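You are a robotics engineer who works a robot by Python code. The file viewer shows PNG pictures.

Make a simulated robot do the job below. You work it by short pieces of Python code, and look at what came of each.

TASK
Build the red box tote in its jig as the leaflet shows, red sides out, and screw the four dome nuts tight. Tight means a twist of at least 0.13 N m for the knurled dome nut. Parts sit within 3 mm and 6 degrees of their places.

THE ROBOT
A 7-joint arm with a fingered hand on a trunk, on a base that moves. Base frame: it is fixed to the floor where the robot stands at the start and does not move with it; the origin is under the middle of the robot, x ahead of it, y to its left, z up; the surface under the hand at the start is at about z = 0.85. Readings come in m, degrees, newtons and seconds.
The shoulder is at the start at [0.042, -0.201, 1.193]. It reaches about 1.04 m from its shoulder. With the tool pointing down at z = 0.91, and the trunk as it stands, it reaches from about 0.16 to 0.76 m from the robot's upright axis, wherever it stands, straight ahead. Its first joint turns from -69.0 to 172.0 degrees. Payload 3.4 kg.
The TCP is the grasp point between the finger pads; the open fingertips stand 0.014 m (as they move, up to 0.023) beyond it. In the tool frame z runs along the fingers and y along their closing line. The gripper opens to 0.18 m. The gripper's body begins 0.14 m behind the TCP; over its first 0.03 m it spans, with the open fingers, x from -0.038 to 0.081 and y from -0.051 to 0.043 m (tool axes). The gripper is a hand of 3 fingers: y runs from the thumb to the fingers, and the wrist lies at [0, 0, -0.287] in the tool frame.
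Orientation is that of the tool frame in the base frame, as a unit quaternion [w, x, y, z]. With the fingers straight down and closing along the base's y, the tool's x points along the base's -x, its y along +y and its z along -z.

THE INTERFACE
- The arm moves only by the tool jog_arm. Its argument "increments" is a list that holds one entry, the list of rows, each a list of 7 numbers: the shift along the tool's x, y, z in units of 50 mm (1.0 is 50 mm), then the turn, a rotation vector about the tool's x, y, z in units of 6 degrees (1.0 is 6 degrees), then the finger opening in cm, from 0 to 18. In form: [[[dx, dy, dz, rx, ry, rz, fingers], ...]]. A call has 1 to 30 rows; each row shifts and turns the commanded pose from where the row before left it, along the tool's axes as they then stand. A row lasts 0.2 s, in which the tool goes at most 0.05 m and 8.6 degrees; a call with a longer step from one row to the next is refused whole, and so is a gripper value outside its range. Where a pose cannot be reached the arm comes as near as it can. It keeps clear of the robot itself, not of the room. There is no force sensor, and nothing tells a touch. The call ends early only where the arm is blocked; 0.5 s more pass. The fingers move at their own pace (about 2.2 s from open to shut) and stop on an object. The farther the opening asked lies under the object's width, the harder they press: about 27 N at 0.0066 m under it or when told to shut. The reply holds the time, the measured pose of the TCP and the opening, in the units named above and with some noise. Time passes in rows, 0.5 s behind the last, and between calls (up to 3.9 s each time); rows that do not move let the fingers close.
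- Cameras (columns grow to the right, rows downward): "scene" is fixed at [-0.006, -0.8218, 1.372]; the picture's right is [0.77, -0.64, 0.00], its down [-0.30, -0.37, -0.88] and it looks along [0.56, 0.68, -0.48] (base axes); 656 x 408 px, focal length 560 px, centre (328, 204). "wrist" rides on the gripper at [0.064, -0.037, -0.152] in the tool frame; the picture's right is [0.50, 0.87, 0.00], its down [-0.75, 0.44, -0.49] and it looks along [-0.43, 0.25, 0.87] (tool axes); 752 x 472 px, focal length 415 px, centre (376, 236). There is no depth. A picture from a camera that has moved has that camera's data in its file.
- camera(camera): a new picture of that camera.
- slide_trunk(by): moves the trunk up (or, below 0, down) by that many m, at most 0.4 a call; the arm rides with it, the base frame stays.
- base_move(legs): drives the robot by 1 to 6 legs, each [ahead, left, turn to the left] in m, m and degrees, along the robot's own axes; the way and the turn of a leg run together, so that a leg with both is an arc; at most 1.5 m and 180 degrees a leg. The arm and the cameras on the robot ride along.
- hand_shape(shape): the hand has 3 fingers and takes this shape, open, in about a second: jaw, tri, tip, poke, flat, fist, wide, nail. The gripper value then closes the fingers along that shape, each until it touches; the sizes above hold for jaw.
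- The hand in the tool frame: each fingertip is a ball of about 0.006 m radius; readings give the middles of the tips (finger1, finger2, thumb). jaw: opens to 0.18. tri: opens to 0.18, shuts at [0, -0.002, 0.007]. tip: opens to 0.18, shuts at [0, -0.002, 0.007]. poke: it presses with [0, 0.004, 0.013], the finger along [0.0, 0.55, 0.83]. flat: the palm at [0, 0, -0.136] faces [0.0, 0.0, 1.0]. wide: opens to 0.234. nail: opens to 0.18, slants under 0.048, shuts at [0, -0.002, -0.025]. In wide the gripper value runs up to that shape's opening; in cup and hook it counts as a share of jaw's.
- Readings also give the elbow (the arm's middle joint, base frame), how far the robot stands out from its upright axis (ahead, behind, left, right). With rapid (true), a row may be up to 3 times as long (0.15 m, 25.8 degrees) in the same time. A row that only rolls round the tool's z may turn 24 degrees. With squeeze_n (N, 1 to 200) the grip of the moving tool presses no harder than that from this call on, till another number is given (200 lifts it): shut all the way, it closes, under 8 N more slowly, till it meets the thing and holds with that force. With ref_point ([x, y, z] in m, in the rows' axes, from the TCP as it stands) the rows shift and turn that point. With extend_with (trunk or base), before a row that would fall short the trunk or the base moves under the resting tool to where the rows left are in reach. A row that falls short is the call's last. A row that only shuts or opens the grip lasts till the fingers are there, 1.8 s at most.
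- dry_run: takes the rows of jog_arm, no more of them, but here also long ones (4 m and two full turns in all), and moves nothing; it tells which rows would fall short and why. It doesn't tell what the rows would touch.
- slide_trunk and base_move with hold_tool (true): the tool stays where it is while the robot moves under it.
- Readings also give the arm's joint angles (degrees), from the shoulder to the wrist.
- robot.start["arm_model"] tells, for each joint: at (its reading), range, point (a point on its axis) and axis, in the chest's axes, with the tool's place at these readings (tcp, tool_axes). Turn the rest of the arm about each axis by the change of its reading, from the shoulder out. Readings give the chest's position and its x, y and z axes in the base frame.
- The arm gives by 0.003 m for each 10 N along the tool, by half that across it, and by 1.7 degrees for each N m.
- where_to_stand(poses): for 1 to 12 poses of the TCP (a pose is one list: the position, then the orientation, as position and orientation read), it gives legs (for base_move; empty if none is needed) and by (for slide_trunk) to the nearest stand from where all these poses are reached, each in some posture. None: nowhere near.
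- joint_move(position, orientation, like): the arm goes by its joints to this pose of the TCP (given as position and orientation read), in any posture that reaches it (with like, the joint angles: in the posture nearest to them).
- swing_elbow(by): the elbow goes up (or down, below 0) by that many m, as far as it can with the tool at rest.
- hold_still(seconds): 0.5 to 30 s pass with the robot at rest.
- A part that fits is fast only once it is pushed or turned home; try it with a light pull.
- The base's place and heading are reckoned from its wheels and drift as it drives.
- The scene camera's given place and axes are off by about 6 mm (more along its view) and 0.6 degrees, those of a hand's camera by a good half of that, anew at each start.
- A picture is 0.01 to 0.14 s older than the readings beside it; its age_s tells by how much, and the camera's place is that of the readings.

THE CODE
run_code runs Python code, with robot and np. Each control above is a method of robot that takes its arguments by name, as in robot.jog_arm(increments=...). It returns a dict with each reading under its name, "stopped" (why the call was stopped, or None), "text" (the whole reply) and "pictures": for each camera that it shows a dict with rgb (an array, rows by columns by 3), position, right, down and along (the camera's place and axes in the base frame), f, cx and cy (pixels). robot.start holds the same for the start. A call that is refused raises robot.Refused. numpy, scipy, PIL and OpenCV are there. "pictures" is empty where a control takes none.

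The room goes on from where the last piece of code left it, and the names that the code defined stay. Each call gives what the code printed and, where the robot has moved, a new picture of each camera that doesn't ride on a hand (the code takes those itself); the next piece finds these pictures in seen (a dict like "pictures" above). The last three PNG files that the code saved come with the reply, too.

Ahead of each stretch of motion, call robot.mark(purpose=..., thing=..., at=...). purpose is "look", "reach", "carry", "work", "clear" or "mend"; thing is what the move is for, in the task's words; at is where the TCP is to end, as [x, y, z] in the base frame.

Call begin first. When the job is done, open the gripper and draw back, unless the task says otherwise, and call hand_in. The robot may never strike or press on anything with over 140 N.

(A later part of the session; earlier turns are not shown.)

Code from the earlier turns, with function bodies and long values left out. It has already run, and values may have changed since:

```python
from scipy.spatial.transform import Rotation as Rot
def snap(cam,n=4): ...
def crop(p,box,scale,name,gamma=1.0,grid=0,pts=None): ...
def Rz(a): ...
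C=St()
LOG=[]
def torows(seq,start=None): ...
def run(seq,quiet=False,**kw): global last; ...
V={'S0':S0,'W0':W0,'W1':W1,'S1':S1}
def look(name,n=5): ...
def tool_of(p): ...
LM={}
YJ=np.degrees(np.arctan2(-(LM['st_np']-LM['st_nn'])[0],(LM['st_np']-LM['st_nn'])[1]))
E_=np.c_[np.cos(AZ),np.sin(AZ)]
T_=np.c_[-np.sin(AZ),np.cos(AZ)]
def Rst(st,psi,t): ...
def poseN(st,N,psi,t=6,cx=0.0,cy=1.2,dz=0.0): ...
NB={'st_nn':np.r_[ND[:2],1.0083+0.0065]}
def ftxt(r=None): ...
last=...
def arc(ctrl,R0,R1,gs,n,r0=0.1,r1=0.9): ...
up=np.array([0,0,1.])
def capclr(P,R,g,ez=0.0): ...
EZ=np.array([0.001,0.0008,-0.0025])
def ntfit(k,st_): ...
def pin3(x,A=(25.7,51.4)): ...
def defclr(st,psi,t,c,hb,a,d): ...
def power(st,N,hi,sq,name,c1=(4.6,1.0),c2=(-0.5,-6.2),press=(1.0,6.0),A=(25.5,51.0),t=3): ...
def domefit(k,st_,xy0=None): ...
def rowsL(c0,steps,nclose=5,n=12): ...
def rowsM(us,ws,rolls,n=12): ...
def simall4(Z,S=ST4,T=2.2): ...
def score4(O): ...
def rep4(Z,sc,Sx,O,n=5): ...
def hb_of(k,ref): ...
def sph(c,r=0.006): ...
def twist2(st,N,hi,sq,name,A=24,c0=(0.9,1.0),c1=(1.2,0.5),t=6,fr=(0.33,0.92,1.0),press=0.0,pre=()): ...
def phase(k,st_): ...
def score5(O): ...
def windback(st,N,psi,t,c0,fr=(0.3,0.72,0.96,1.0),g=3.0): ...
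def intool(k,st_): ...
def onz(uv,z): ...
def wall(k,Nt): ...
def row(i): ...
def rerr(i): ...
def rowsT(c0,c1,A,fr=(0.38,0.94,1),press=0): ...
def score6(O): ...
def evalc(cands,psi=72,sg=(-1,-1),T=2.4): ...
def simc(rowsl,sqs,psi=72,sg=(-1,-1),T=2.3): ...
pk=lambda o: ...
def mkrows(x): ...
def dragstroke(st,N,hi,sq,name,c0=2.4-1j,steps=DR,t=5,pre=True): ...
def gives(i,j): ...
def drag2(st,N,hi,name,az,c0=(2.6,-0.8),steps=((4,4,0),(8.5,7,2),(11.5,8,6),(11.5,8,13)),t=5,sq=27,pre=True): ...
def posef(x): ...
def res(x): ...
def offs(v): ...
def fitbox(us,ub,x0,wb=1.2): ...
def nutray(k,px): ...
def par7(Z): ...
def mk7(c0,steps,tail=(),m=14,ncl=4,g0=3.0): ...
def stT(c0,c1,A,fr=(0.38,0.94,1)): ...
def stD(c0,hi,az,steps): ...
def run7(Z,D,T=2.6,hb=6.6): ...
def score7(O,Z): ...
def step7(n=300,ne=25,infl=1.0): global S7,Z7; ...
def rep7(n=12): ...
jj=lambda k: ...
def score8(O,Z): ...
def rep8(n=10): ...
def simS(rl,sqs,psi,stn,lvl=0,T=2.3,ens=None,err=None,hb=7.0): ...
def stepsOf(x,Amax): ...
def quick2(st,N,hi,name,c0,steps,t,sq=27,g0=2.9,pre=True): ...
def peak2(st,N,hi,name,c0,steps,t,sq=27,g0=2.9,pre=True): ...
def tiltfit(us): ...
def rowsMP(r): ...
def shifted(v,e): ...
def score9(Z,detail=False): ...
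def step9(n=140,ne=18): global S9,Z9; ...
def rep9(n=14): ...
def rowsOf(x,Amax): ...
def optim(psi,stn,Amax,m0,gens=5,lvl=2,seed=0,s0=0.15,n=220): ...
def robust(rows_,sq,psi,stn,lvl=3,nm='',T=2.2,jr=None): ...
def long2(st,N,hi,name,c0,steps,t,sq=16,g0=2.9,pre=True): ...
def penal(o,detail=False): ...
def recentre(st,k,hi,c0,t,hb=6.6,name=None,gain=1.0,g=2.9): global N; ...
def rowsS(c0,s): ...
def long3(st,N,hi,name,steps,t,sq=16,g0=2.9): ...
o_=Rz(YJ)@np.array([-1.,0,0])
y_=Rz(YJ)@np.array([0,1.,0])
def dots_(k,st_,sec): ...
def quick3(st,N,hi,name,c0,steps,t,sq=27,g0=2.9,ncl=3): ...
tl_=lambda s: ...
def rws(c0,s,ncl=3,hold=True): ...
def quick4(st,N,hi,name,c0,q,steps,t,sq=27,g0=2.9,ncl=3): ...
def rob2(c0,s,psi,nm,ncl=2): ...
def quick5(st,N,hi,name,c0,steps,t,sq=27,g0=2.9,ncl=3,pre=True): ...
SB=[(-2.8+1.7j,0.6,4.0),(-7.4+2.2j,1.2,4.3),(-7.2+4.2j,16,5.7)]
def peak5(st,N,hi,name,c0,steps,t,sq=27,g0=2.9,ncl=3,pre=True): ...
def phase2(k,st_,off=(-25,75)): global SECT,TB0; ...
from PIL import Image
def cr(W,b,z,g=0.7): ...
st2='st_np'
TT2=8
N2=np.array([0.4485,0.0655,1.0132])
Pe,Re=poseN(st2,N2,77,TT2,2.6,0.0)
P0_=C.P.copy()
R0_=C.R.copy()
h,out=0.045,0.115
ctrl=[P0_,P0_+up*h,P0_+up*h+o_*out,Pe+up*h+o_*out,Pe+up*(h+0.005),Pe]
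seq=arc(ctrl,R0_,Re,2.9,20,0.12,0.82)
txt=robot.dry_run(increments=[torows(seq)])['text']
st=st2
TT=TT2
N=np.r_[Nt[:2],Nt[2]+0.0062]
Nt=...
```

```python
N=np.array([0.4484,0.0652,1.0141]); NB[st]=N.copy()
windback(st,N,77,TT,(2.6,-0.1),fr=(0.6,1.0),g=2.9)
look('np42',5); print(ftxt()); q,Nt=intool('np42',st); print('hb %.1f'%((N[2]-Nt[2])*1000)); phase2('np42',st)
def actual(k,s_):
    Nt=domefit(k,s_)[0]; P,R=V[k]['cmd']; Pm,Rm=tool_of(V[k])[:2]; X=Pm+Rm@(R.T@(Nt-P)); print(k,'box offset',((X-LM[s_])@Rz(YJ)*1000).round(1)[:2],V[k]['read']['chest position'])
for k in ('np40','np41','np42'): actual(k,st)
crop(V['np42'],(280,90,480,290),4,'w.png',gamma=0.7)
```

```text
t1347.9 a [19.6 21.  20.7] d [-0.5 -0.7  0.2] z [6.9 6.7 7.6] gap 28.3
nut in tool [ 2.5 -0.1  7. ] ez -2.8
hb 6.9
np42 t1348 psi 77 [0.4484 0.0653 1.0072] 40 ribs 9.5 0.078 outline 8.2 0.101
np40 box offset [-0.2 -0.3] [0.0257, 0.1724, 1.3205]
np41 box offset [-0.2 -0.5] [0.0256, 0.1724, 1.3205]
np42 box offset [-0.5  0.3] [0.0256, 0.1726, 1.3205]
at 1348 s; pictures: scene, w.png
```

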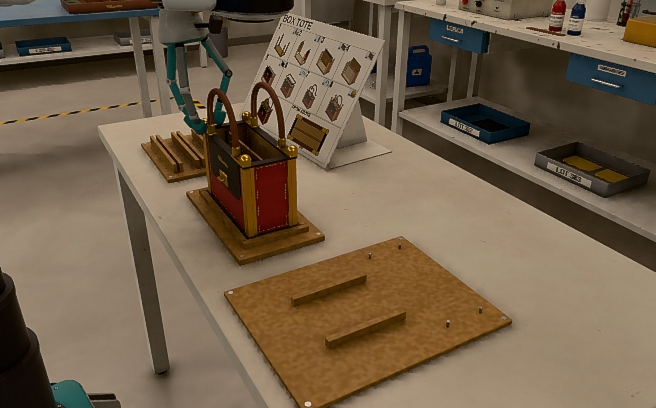

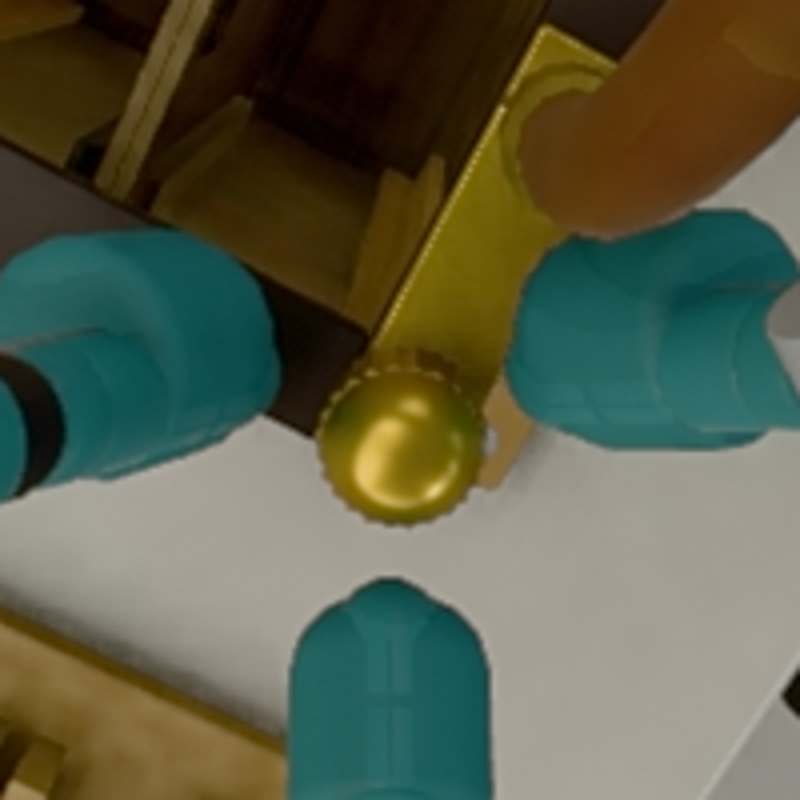

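```python
def peak6(st,N,hi,name,c0,steps,t,sq=27,g0=2.9,ncl=3,pre=False):
    P_=lambda c,A,p,g:poseN(st,N,hi-A,t,c.real,c.imag,dz=-p)+(g,); cl,Al,pl=steps[-1]; ch0=np.array(last['chest position'])
    seq=([P_(c0,0,0,g0)] if pre else [])+[P_(c0,0.12*(i+1),0.1*(i+1),0) for i in range(ncl)]+[P_(c,A,p,0) for c,A,p in steps]
    robot.mark(purpose='work',thing='dome nut',at=[float(v) for v in seq[-1][0]]); t_=last['clock']
    run(seq,quiet=True,rapid=True,squeeze_n=sq); i=len(LOG)-1; r=last
    V[name+'p']=snap('wrist',1); V[name+'p']['cmd']=(C.P.copy(),C.R.copy()); V[name+'p']['read']={k:v for k,v in last.items() if k not in('pictures','text')}
    ft=np.array(last['fingertips'])*1000; d=(ft[:,:2]*T_).sum(1); a=(ft[:,:2]*E_).sum(1); ok=d.max()<9.5 and d.min()>-8.5 and a.mean()>6.0 and a.min()>1
    if ok: run([P_(0.3+1j,Al,0.5,g0),P_(1.5+0.4j,Al,0,g0)],quiet=True); look(name,5); print(ftxt())
    else: print('grip is off: not opening'); look(name,1)
    print(row(i),'z',ft[:,2].round(1),'dt %.1f'%(r['clock']-t_),'lean',((np.array(r['chest position'])-ch0)*1000).round(1),'give',rerr(i)[1].round(1))
    b=(280,90,480,290); Image.fromarray(np.hstack([cr(V[name+'p'],b,3.5),cr(V[name],b,3.5)])).save('w.png'); return ok
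N=N-[0,0,0.0004]; NB[st]=N.copy()
ok=peak6(st,N,77,'np43',2.6-0.1j,SB,TT)
if ok: q,Nt=intool('np43',st); phase2('np43',st)
```

```text
t1350.8 a [20.7 18.4 21. ] d [ 0.4 -0.1 -0.3] z [5.8 7.4 5.7] gap 32.8
501 t1349.7 xy(448,58) psi61 g0.0 a[ 9.9 10.8  6.5] d[ 1.1 -1.4  0. ] sum-0.3 c[-0.5  2.6] R9.1 z [3.3 5.1 5.1] dt 1.8 lean [-0.5  3.2 -3.5] give [-4.4  1.5 -2.6]
nut in tool [1.4 0.4 7. ] ez -3.5
np43 t1351 psi 61 [0.4485 0.0653 1.0079] 39 ribs 9.1 0.079 outline 7.4 0.092
at 1351 s; pictures: scene, w.png
```

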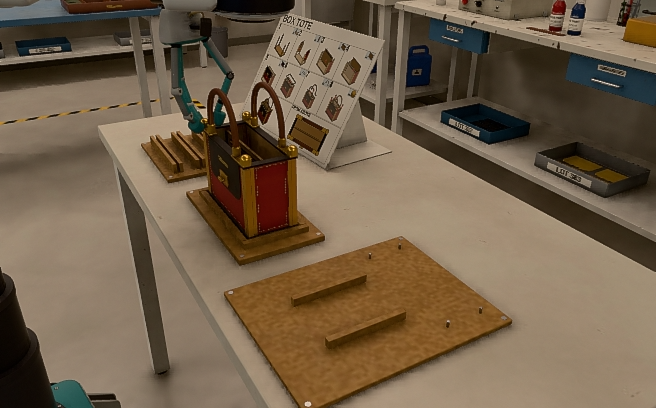

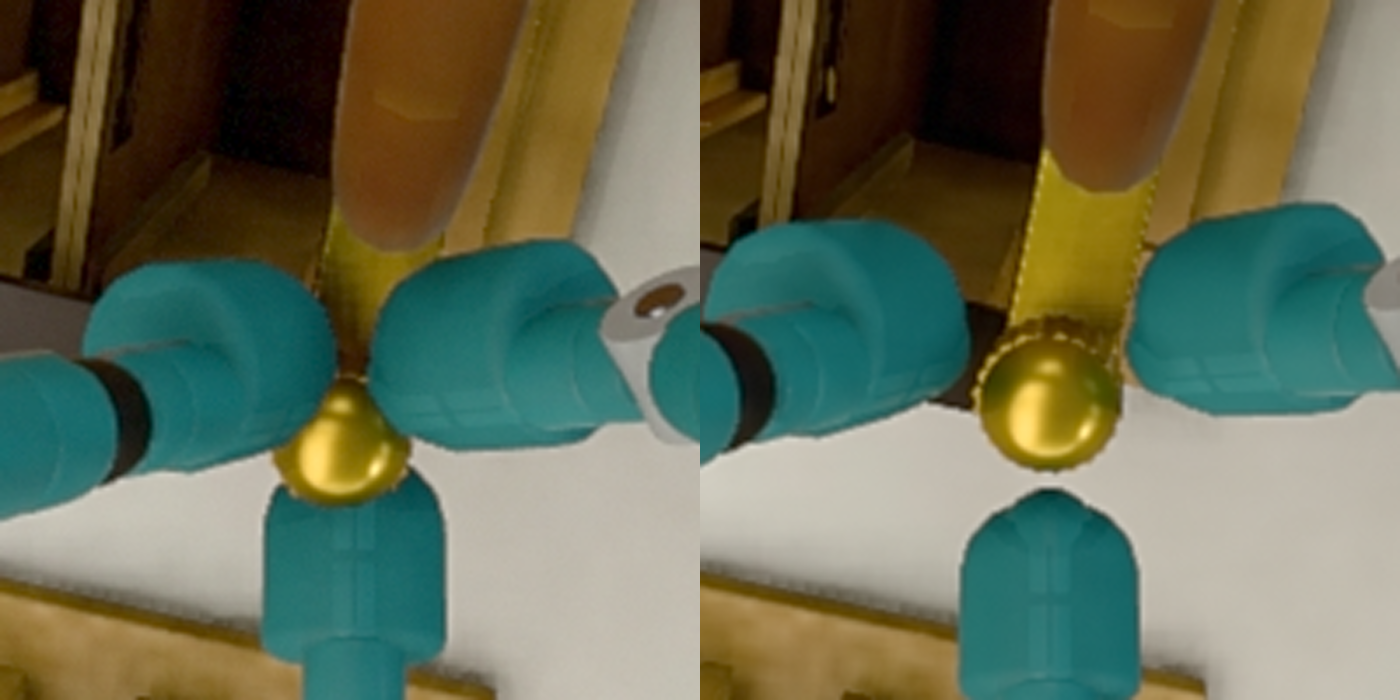

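```python
N=np.array([0.4484,0.0653,1.0140]); NB[st]=N.copy()
windback(st,N,77,TT,(2.6,-0.1),fr=(0.6,1.0),g=2.9)
look('np44',5); print(ftxt()); q,Nt=intool('np44',st); print('hb %.1f'%((N[2]-Nt[2])*1000)); phase2('np44',st); actual('np44',st)
crop(V['np44'],(280,90,480,290),4,'w.png',gamma=0.7)
for ps in (58,52,46): print(ps,capclr(poseN(st,N,ps,TT,1.5,0.4)[0]+EZ,Rst(st,ps,TT),2.9))
```

```text
t1351.8 a [21.3 20.8 20.8] d [-0.1  0.1  0.7] z [7.5 7.6 7.7] gap 29.6
nut in tool [2.9 0.5 7. ] ez -2.1
hb 7.5
np44 t1352 psi 77 [0.4477 0.0652 1.0065] 39 ribs 9.0 0.051 outline 7.5 0.113
np44 box offset [-0.  -0.2] [0.0255, 0.1719, 1.3187]
58 [ 4.3  3.9 16.3 72.2]
52 [ 5.   3.8 18.6 70.8]
46 [ 5.6  3.7 20.5 70.7]
at 1352 s; pictures: scene, w.png
```

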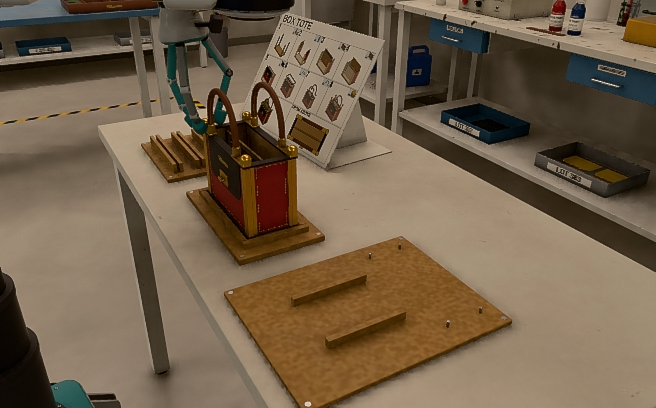

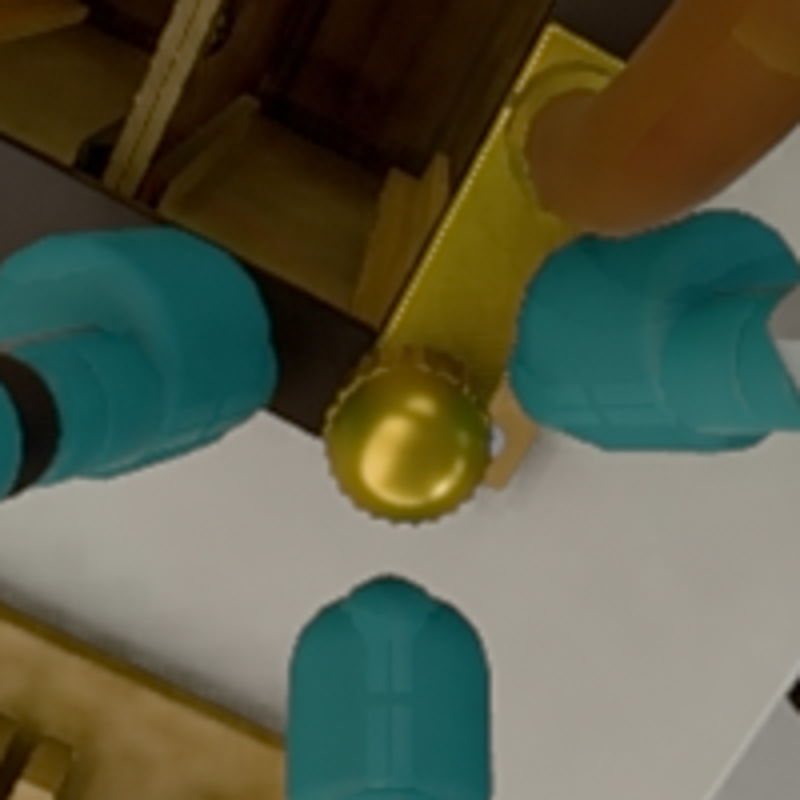

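```python
N=np.r_[Nt[:2],Nt[2]+0.0067]; NB[st]=N.copy()
SB2=[(-3.4+1.7j,0.6,4.0),(-9.2+2.4j,1.2,4.5),(-9.0+4.9j,17,5.9)]
ok=peak6(st,N,77,'np45',2.6-0.1j,SB2,TT,pre=True)
if ok: q,Nt=intool('np45',st); phase2('np45',st)
```

```text
grip is off: not opening
504 t1353.8 xy(447,56) psi60 g0.0 a[-5.1  0.2 -0.3] d[  5.1 -13.8  -0.7] sum-9.4 c[-1.8  9.2] R9.0 z [0.1 3.4 3.1] dt 2.0 lean [-2.9 -0.6 -1.8] give [ 1.9  2.9 -3.6]
at 1354 s; pictures: scene, w.png
```

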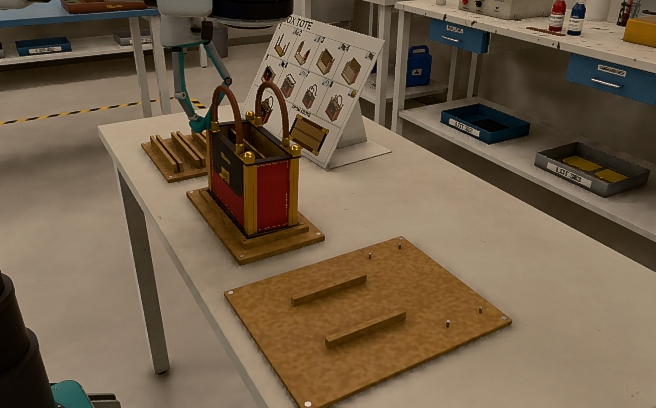

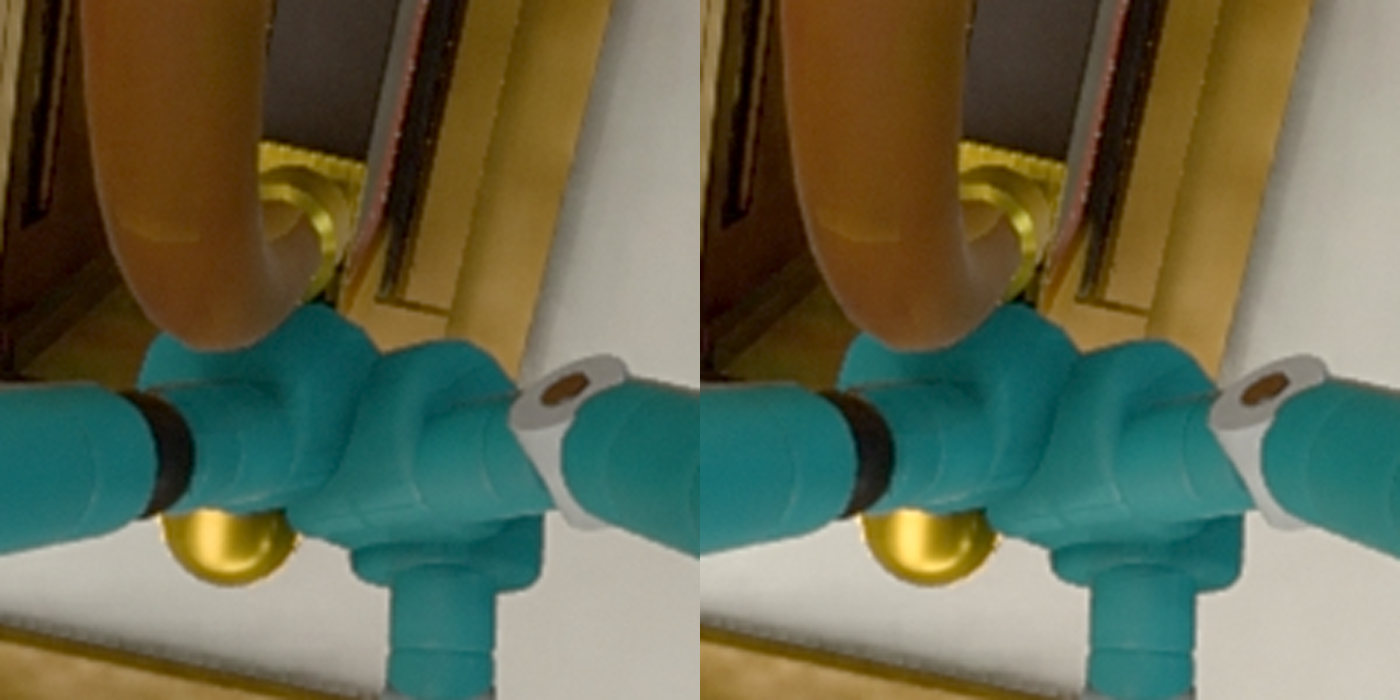

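```python
Sx=snap('scene',8); V['S_np45']=Sx; crop(Sx,(170,70,350,270),5,'s.png',gamma=0.7)
look('np46',5); crop(V['np46'],(230,40,530,340),3,'w.png',gamma=0.7)
print(o_,y_,C.P,poseN(st,N,60,TT,0,0)[0])
```

```text
[-0.9846  0.1751  0.    ] [0.1751 0.9846 0.    ] [0.4469 0.0558 1.0154] [0.4472 0.066  1.0201]
at 1354 s; pictures: s.png, w.png
```

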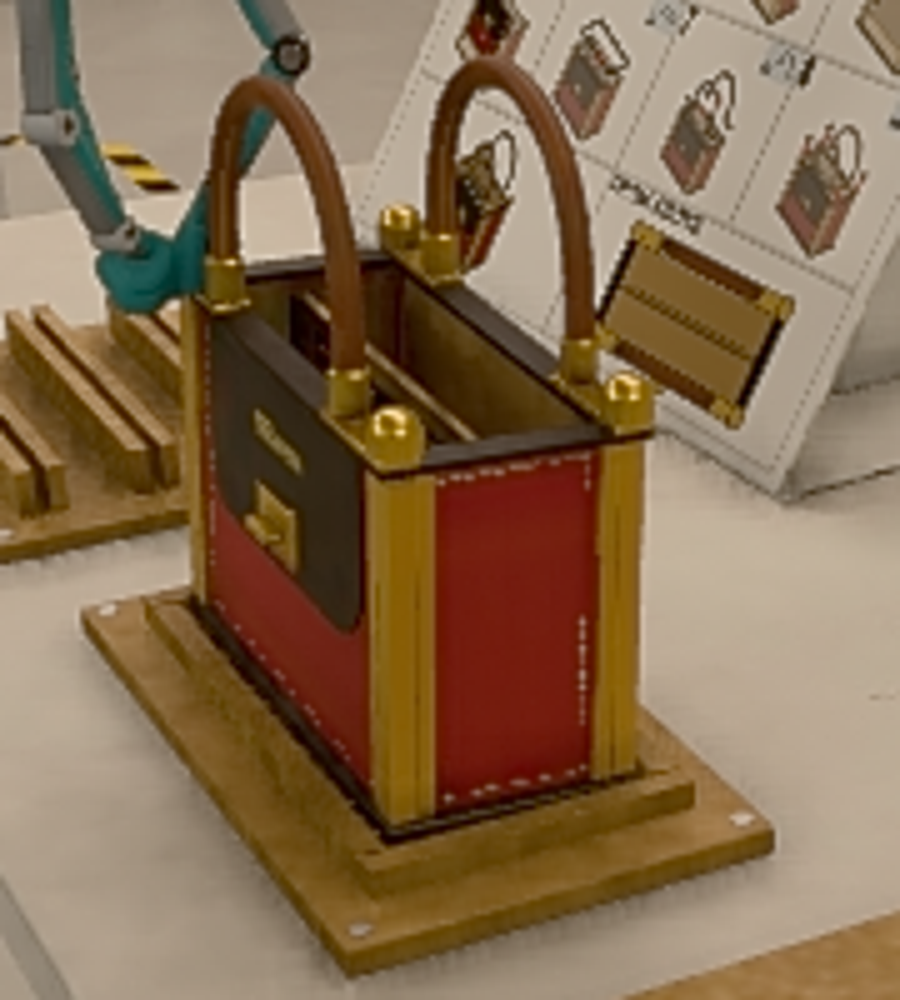

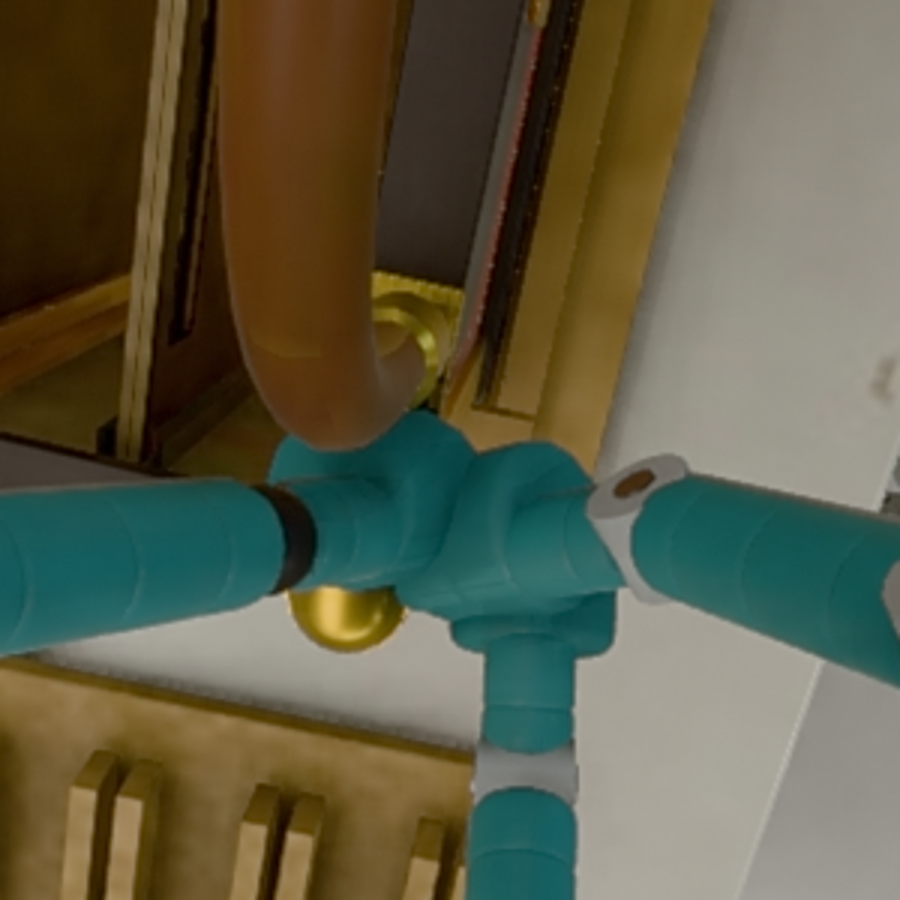

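```python
P0_=C.P.copy(); seq=[(P0_+o_*a/1000+up*b/1000,C.R,0) for a,b in [(3.5,1.5),(7,3.5),(10,7),(13,12)]]
robot.mark(purpose='mend',thing='box tote',at=[float(v) for v in seq[-1][0]])
run(seq,quiet=True); print(row(len(LOG)-1),rerr(len(LOG)-1)[1].round(1),last['chest position'])
look('np47',3); crop(V['np47'],(230,40,530,340),3,'w.png',gamma=0.7)
Sx=snap('scene',5); crop(Sx,(170,70,350,270),5,'s.png',gamma=0.7)
```

```text
505 t1355.3 xy(434,58) psi60 g0.0 a[-21.7 -10.2  -0.1] d[ 0.8 -7.6 -0.2] sum-7.1 c[ 11.  -43.3] R44.8 [-1.7  0.1  2.7] [0.0256, 0.1719, 1.3176]
at 1355 s; pictures: scene, w.png, s.png
```

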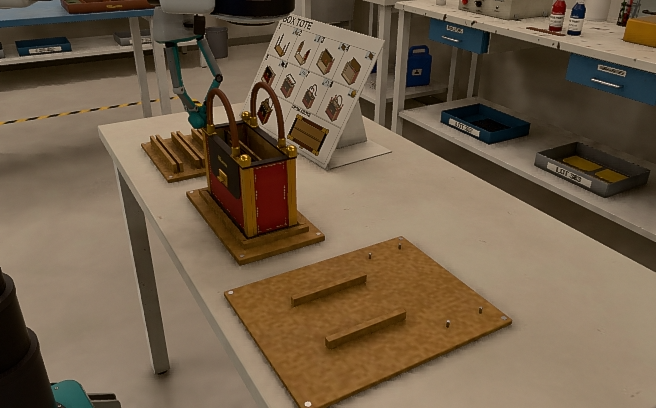

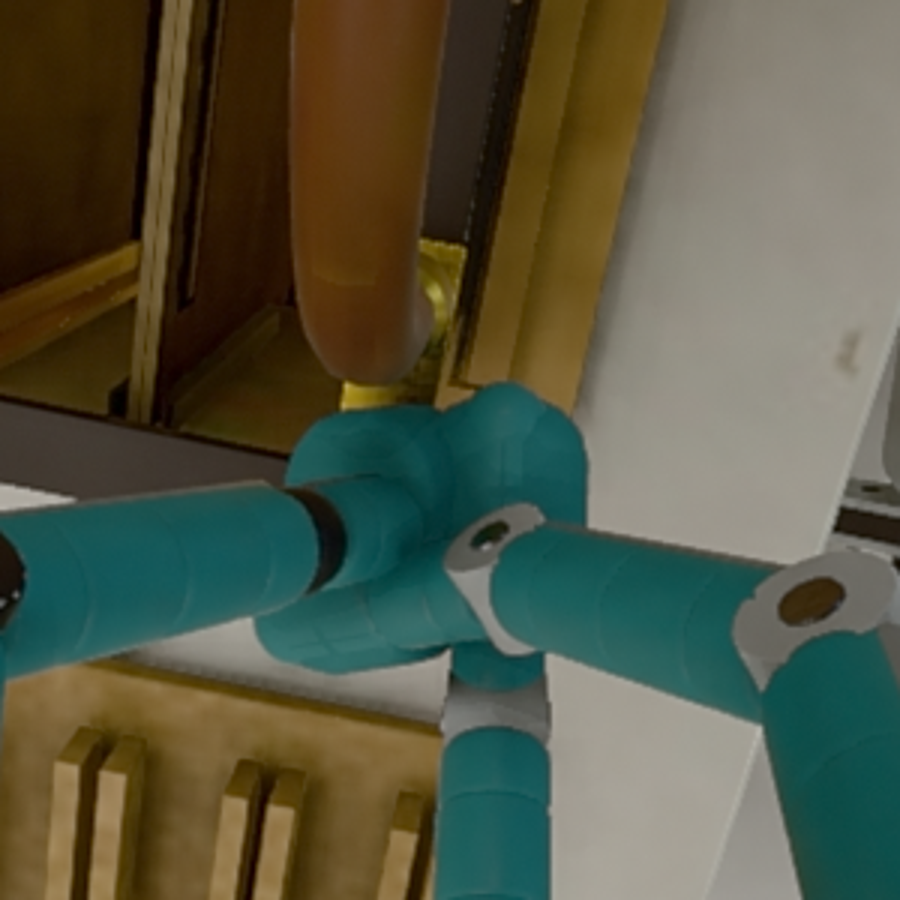

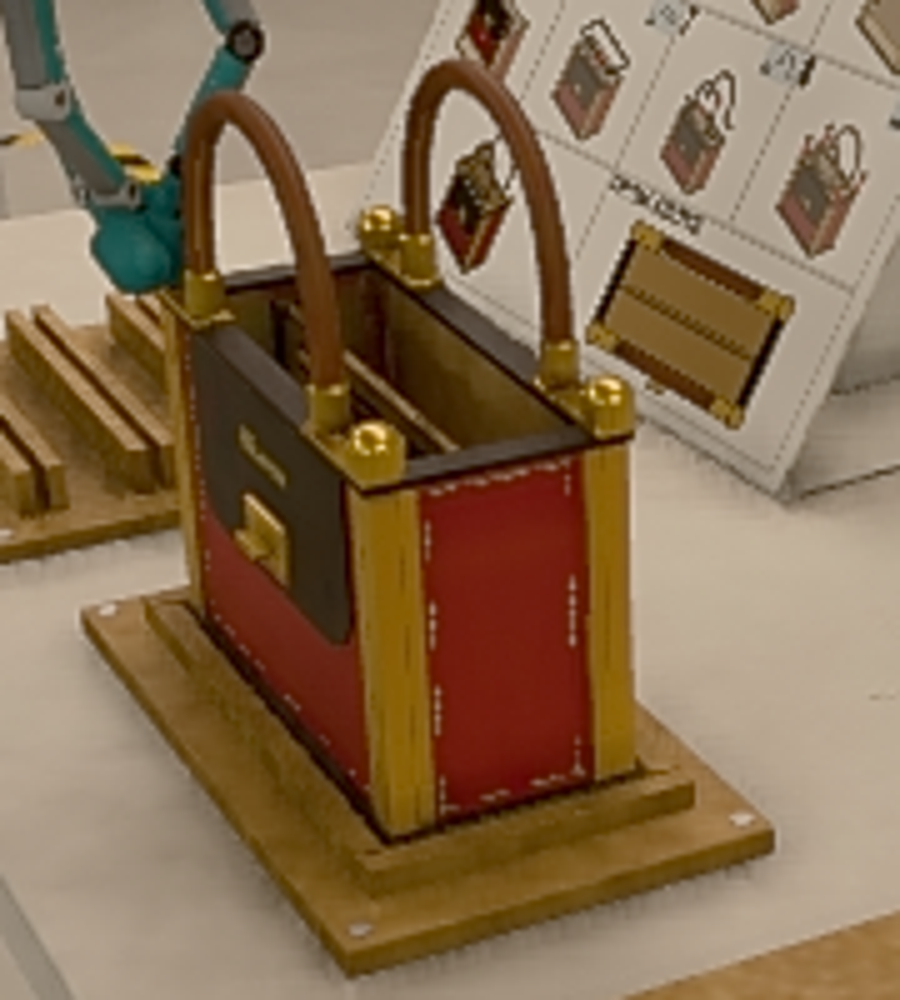

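```python
P0_=C.P.copy(); R0_=C.R.copy(); N=np.array([0.4482,0.0652,1.0137]); NB[st]=N.copy()
Pe,Re=poseN(st,N,77,TT,2.6,-0.1); Ph=Pe+up*0.022
rvv=Rot.from_matrix(R0_.T@Re).as_rotvec(); Rf=lambda f:R0_@Rot.from_rotvec(rvv*f).as_matrix()
Pa=P0_+up*0.018
seq=[(P0_+up*0.008,R0_,0),(Pa,R0_,0),(Pa+up*0.003+(Ph-Pa)*0.15,Rf(0.1),2.9),(Pa+up*0.004+(Ph-Pa)*0.4,Rf(0.35),2.9),(Pa+up*0.003+(Ph-Pa)*0.7,Rf(0.65),2.9),(Ph+up*0.001,Rf(0.9),2.9),(Ph,Re,2.9)]
print([capclr(P+EZ,R,2.9) for P,R,g in seq[2:]])
robot.mark(purpose='mend',thing='dome nut',at=[float(v) for v in Ph])
run(seq,quiet=True); look('np48',5); print(ftxt())
crop(V['np48'],(280,90,480,290),4,'w.png',gamma=0.7)
q,Nt=intool('np48',st); phase2('np48',st); actual('np48',st)
```

```text
[array([20.8, 15.9, 13.3, 98.8]), array([19.9, 16.6, 15. , 98.7]), array([17.3, 16. , 12.5, 96. ]), array([15.5, 15.3, 11.2, 93.6]), array([14.5, 14.5, 10.4, 92.8])]
t1357.2 a [20.8 21.2 21.1] d [-0.6 -1.1 -0.6] z [7.8 7.1 6.6] gap 29.3
nut in tool [-1.   3.5 28.5] ez -2.2
np48 t1357 psi 77 [0.4472 0.067  1.0066] 37 ribs 4.3 0.041 outline 3.3 0.087
np48 box offset [-0.2  0.6] [0.0264, 0.1728, 1.3218]
at 1357 s; pictures: scene, w.png
```

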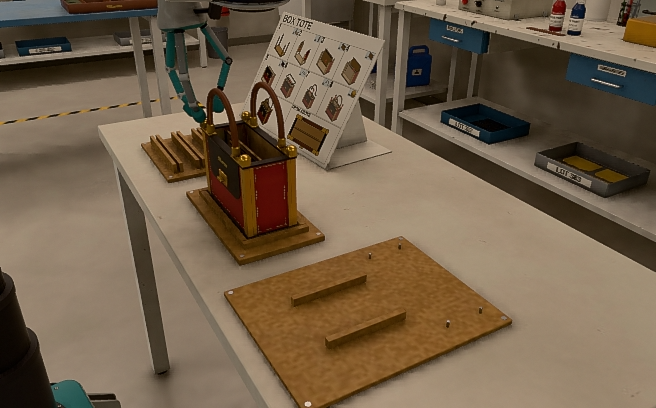

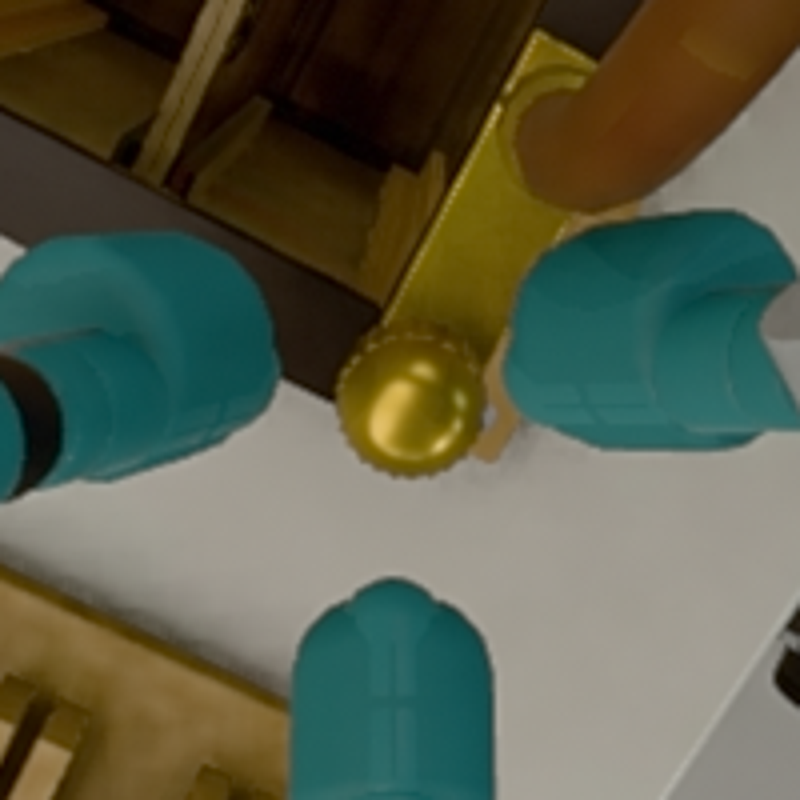

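```python
def hist(s_,tmin=900):
    for k,W in V.items():
        if not(isinstance(W,dict) and 'cmd' in W and 'read' in W and W['rgb'].shape[1]==752): continue
        r=W['read']
        if r['clock']<tmin or np.linalg.norm(W['cmd'][0][:2]-LM[s_][:2])>0.012 or r['finger_gap']<0.024: continue
        phase2(k,s_)
hist('st_np',1080)
for i in range(len(LOG)):
    P,R,g,r=LOG[i]
    if r['clock']>1050 and r['clock']<1226 and np.linalg.norm(P[:2]-LM['st_np'][:2])<0.015: print(row(i),'gv',rerr(i)[1].round(1))
```

```text
T0 t1213 psi 168 [0.4471 0.0657 1.0074] 41 ribs 0.6 0.101 outline 14.6 0.057
T1 t1214 psi 168 [0.4474 0.0663 1.0073] 44 ribs 0.6 0.168 outline 0.7 0.046
T3 t1219 psi 169 [0.4474 0.0661 1.0071] 43 ribs 7.8 0.138 outline 7.6 0.042
U0 t1220 psi 198 [0.4476 0.0655 1.0075] 28 ribs 8.6 0.084 outline 9.1 0.061
U3 t1227 psi 170 [0.4477 0.0658 1.0068] 43 ribs 11.3 0.107 outline 14.1 0.05
X0 t1228 psi 168 [0.4475 0.0655 1.0074] 43 ribs 11.1 0.14 outline 1.3 0.031
Y0 t1233 psi 176 [0.4474 0.0656 1.0074] 42 ribs 10.7 0.179 outline 1.0 0.023
T2r t1218 psi 144 [0.4478 0.0667 1.008 ] 49 ribs 8.0 0.054 outline 7.4 0.076
T3a t1219 psi 169 [0.4474 0.0662 1.0071] 43 ribs 8.7 0.142 outline 7.6 0.059
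T3b t1219 psi 169 [0.4474 0.0661 1.0071] 43 ribs 8.9 0.143 outline 7.5 0.057
X1r t1232 psi 144 [0.4468 0.0658 1.0055] 49 ribs 10.1 0.072 outline 12.3 0.066
Y1r t1237 psi 144 [0.447  0.0656 1.0064] 49 ribs 11.3 0.062 outline 11.7 0.053
np20 t1266 psi 84 [0.4492 0.0663 1.0064] 49 ribs 10.0 0.052 outline 10.9 0.12
np21 t1268 psi 64 [0.4482 0.0662 1.0074] 45 ribs 13.0 0.052 outline 10.6 0.092
np22 t1270 psi 84 [0.4488 0.0668 1.0057] 49 ribs 9.6 0.041 outline 10.9 0.104
np27 t1283 psi 198 [0.447  0.0657 1.0072] 28 ribs 9.6 0.108 outline 9.7 0.057
np28 t1286 psi 141 [0.4477 0.0663 1.0068] 50 ribs 7.8 0.045 outline 8.7 0.06
np29 t1288 psi 202 [0.4488 0.0655 1.0084] 15 ribs 9.4 0.111 outline 3.8 0.007
np30 t1288 psi 202 [0.449  0.0644 1.009 ] 15 ribs 10.1 0.088 outline 5.9 0.034
np31 t1291 psi 140 [0.4469 0.0657 1.0065] 50 ribs 8.6 0.046 outline 9.3 0.035
np40 t1344 psi 77 [0.4483 0.0649 1.0076] 41 ribs 11.1 0.053 outline 8.3 0.119
np41 t1347 psi 58 [0.4484 0.0661 1.0081] 45 ribs 9.2 0.074 outline 7.6 0.067
np42 t1348 psi 77 [0.4484 0.0653 1.0072] 40 ribs 9.5 0.078 outline 8.2 0.101
np43 t1351 psi 61 [0.4485 0.0653 1.0079] 39 ribs 9.2 0.079 outline 7.4 0.092
np44 t1352 psi 77 [0.4477 0.0652 1.0065] 39 ribs 9.0 0.051 outline 7.5 0.113
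np48 t1357 psi 77 [0.4472 0.067  1.0066] 37 ribs 4.3 0.041 outline 3.3 0.087
432 t1212.9 xy(446,67) psi168 g3.0 a[21.4 20.5 21.5] d[-0.2 -0.2 -0.2] sum-0.6 c[ 0.5 -0.4] R21.1 gv [ 0.9 -1.2  2.4]
433 t1214.2 xy(446,68) psi168 g3.0 a[21.4 20.5 21.5] d[-0.2 -0.2 -0.2] sum-0.6 c[ 0.5 -0.4] R21.1 gv [ 0.9 -2.5  0.4]
434 t1216.3 xy(447,68) psi144 g0.0 a[13.5 11.1 10.6] d[-3.8 -1.   0.6] sum-4.2 c[1.8 1.3] R12.0 gv [ 1.6 -0.4  2.3]
435 t1217.6 xy(447,68) psi144 g3.0 a[21.2 21.8 21.3] d[-0.6 -0.5 -0.1] sum-1.2 c[-0.3  0.1] R21.4 gv [ 0.9 -0.5  3.6]
436 t1218.6 xy(447,68) psi169 g3.0 a[20.3 21.8 21.3] d[-0.7 -0.5 -0.1] sum-1.3 c[-0.9 -0.2] R21.1 gv [ 1.3 -0.4  3.1]
437 t1220.4 xy(446,67) psi198 g3.0 a[20.3 21.8 21.3] d[-0.7 -0.5 -0.1] sum-1.3 c[-0.9 -0.2] R21.1 gv [1.4 0.  3.6]
438 t1222.7 xy(445,61) psi147 g0.0 a[-4.   0.5  4.4] d[-10.4   2.9   0.3] sum-7.2 c[-6.9 -9.4] R8.7 gv [-2.2 -7.1 -1.6]
at 1357 s; pictures: none, as the robot has not moved
```

```python
N=np.array([0.4478,0.0660,1.0130]); NB[st]=N.copy()
Pe,Re=poseN(st,N,77,TT,2.6,-0.2); P0_=C.P.copy()
robot.mark(purpose='reach',thing='dome nut',at=[float(v) for v in Pe])
run([(P0_+(Pe-P0_)*f,Re,2.9) for f in (0.45,0.85,1.0)],quiet=True)
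look('np49',5); print(ftxt()); q,Nt=intool('np49',st); print('hb %.1f'%((N[2]-Nt[2])*1000)); phase2('np49',st); actual('np49',st)
crop(V['np49'],(280,90,480,290),4,'w.png',gamma=0.7)
```

```text
t1358.6 a [20.7 21.2 21.1] d [ 0.5 -1.1 -0.6] z [8.6 7.1 6.6] gap 29.4
nut in tool [2.  0.3 6.9] ez -4.1
hb 4.6
np49 t1359 psi 77 [0.4474 0.0667 1.0084] 42 ribs 5.1 0.055 outline 3.6 0.091
np49 box offset [-0.8  0.3] [0.0255, 0.1718, 1.3165]
at 1359 s; pictures: scene, w.png
```

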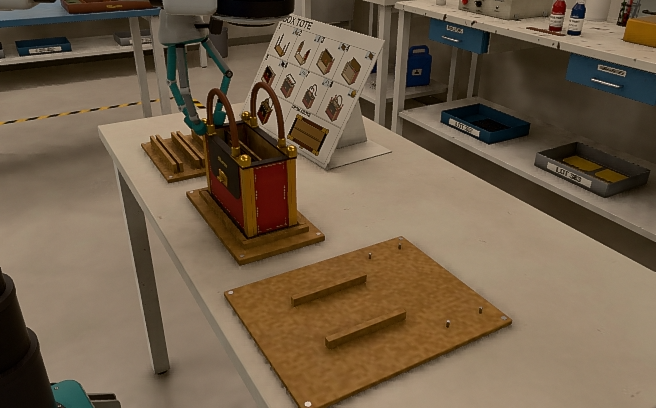

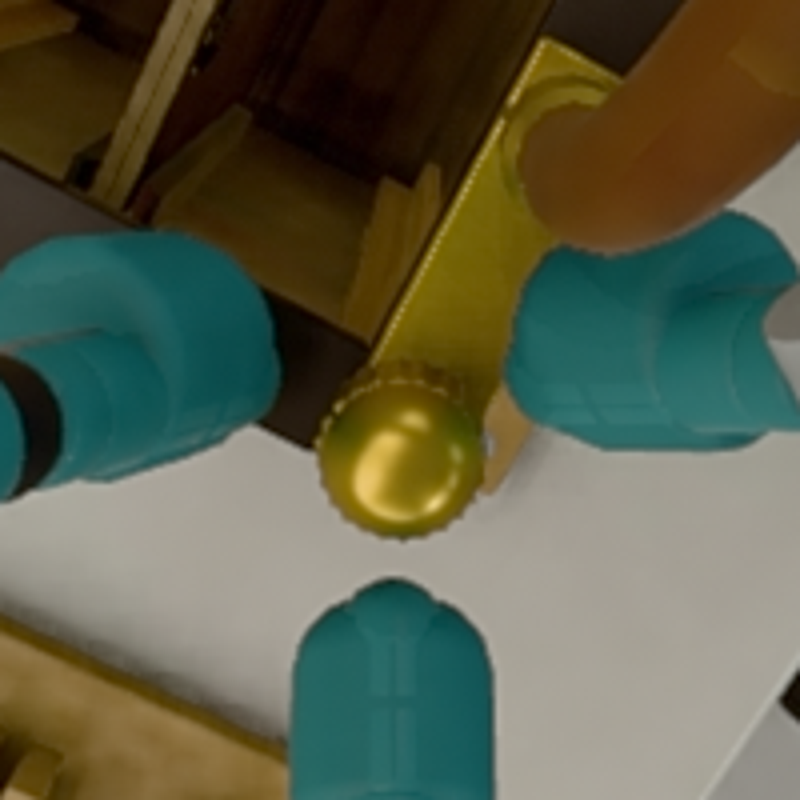

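```python
q,Nt=recentre(st,'np49',77,2.6-0.2j,TT,hb=5.9,name='np50'); print(last['chest position'])
b=(280,90,480,290); Image.fromarray(np.hstack([cr(V['np50'],b,3.5),cr(V['pn42'],b,3.5)])).save('w.png')
```

```text
nut in tool [2.  0.3 6.9] ez -4.1
nut in tool [1.9 0.4 6.9] ez -5.2
hb 4.8 t1358.9 a [20.7 21.2 21.1] d [ 0.5 -1.1 -0.6] z [8.6 7.1 6.6] gap 29.4
[0.0255, 0.1719, 1.3165]
at 1359 s; pictures: scene, w.png
```

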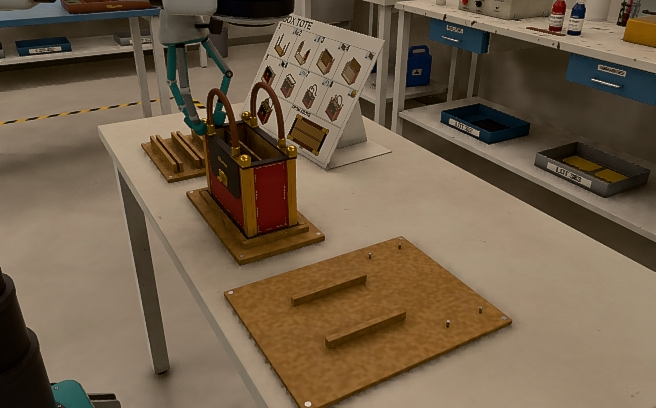

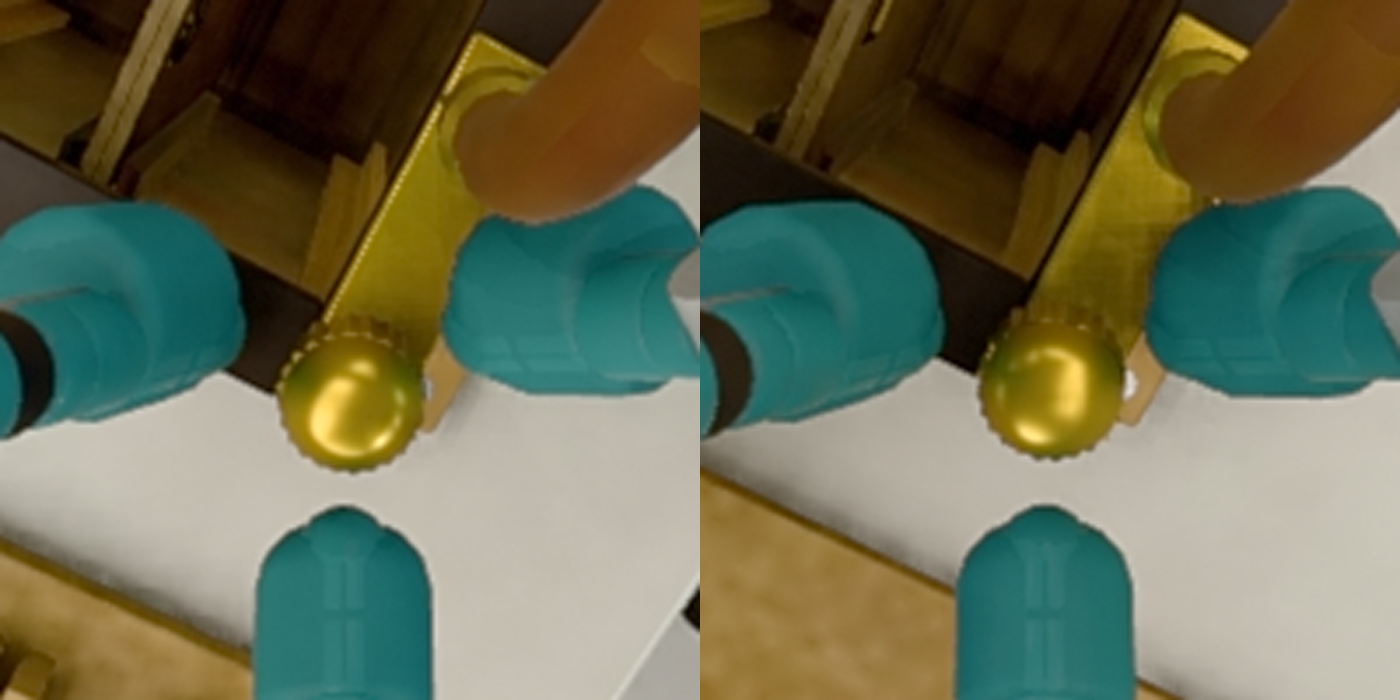

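```python
Nprev=N.copy()
q,Nt=recentre(st,'np50',77,2.6-0.2j,TT,hb=6.1,name='np51'); print(last['chest position'],N,Nprev)
b=(280,90,480,290); Image.fromarray(np.hstack([cr(V['np51'],b,3.5),cr(V['pn42'],b,3.5)])).save('w.png')
```

```text
nut in tool [1.9 0.4 6.9] ez -5.2
nut in tool [ 3.  -0.7  7.1] ez -4.1
hb 7.2 t1359.5 a [20.9 21.2 21.1] d [-0.3 -1.1 -0.6] z [8.4 7.1 6.6] gap 29.4
[0.0256, 0.172, 1.3165] [0.447  0.0675 1.0157] [0.4474 0.0667 1.0143]
at 1359 s; pictures: scene, w.png
```

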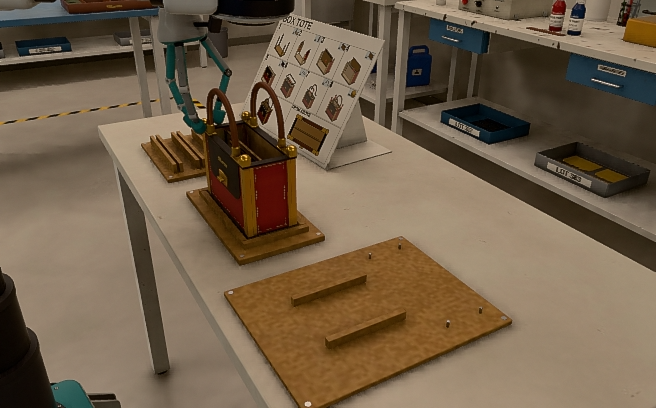

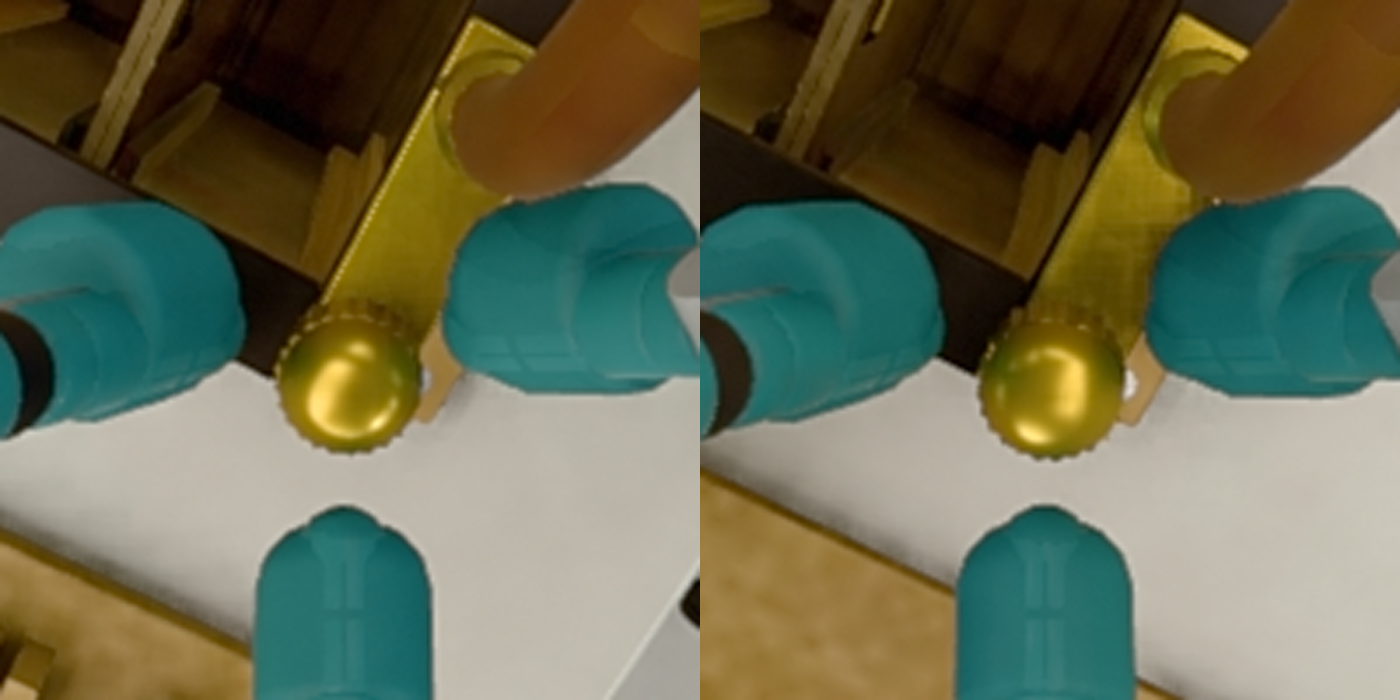

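```python
def quick7(st,N0,N1,hi,name,c0,steps,t,sq=27,g0=2.9,ncl=3):
    P_=lambda Nn,c,A,p,g:poseN(st,Nn,hi-A,t,c.real,c.imag,dz=-p)+(g,); cl,Al,pl=steps[-1]; Nm=0.5*(N0+N1)
    seq=[P_(N0,c0,0.12*(i+1),0.1*(i+1),0) for i in range(ncl)]+[P_(Nm if j==0 else N1,c,A,p,0) for j,(c,A,p) in enumerate(steps)]+[P_(N1,cl,Al+3,pl,0),P_(N1,0.5+1j,Al+3,0.5,g0),P_(N1,1.5+0.4j,Al+3,0,g0)]
    robot.mark(purpose='work',thing='dome nut',at=[float(v) for v in seq[-1][0]]); t_=last['clock']
    run(seq,quiet=True,rapid=True,squeeze_n=sq); look(name,5); print(ftxt(),'dt %.1f'%(last['clock']-t_),last['chest position'])
    crop(V[name],(280,90,480,290),4,'w.png',gamma=0.7)
N0=N.copy(); N=np.array([0.4482,0.0653,1.0138]); NB[st]=N.copy()
SB3=[(-3.2+1.5j,0.6,4.0),(-8.6+2.1j,1.2,4.4),(-8.5+4.4j,16,5.8)]
quick7(st,N0,N,77,'np52',2.6-0.2j,SB3,TT)
try:
    q,Nt=intool('np52',st); phase2('np52',st); actual('np52',st)
except Exception as e: print(e)
```

```text
t1361.8 a [21.8 21.3 21.9] d [ 0.7  0.1 -0.4] z [8.4 7.4 6.9] gap 30.1 dt 2.3 [0.0254, 0.1721, 1.3165]
nut in tool [0.5 0.2 7. ] ez -2.6
np52 t1362 psi 58 [0.4489 0.066  1.007 ] 45 ribs 6.6 0.081 outline 3.3 0.06
np52 box offset [-0.3  1.9] [0.0254, 0.1721, 1.3165]
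at 1362 s; pictures: scene, w.png
```

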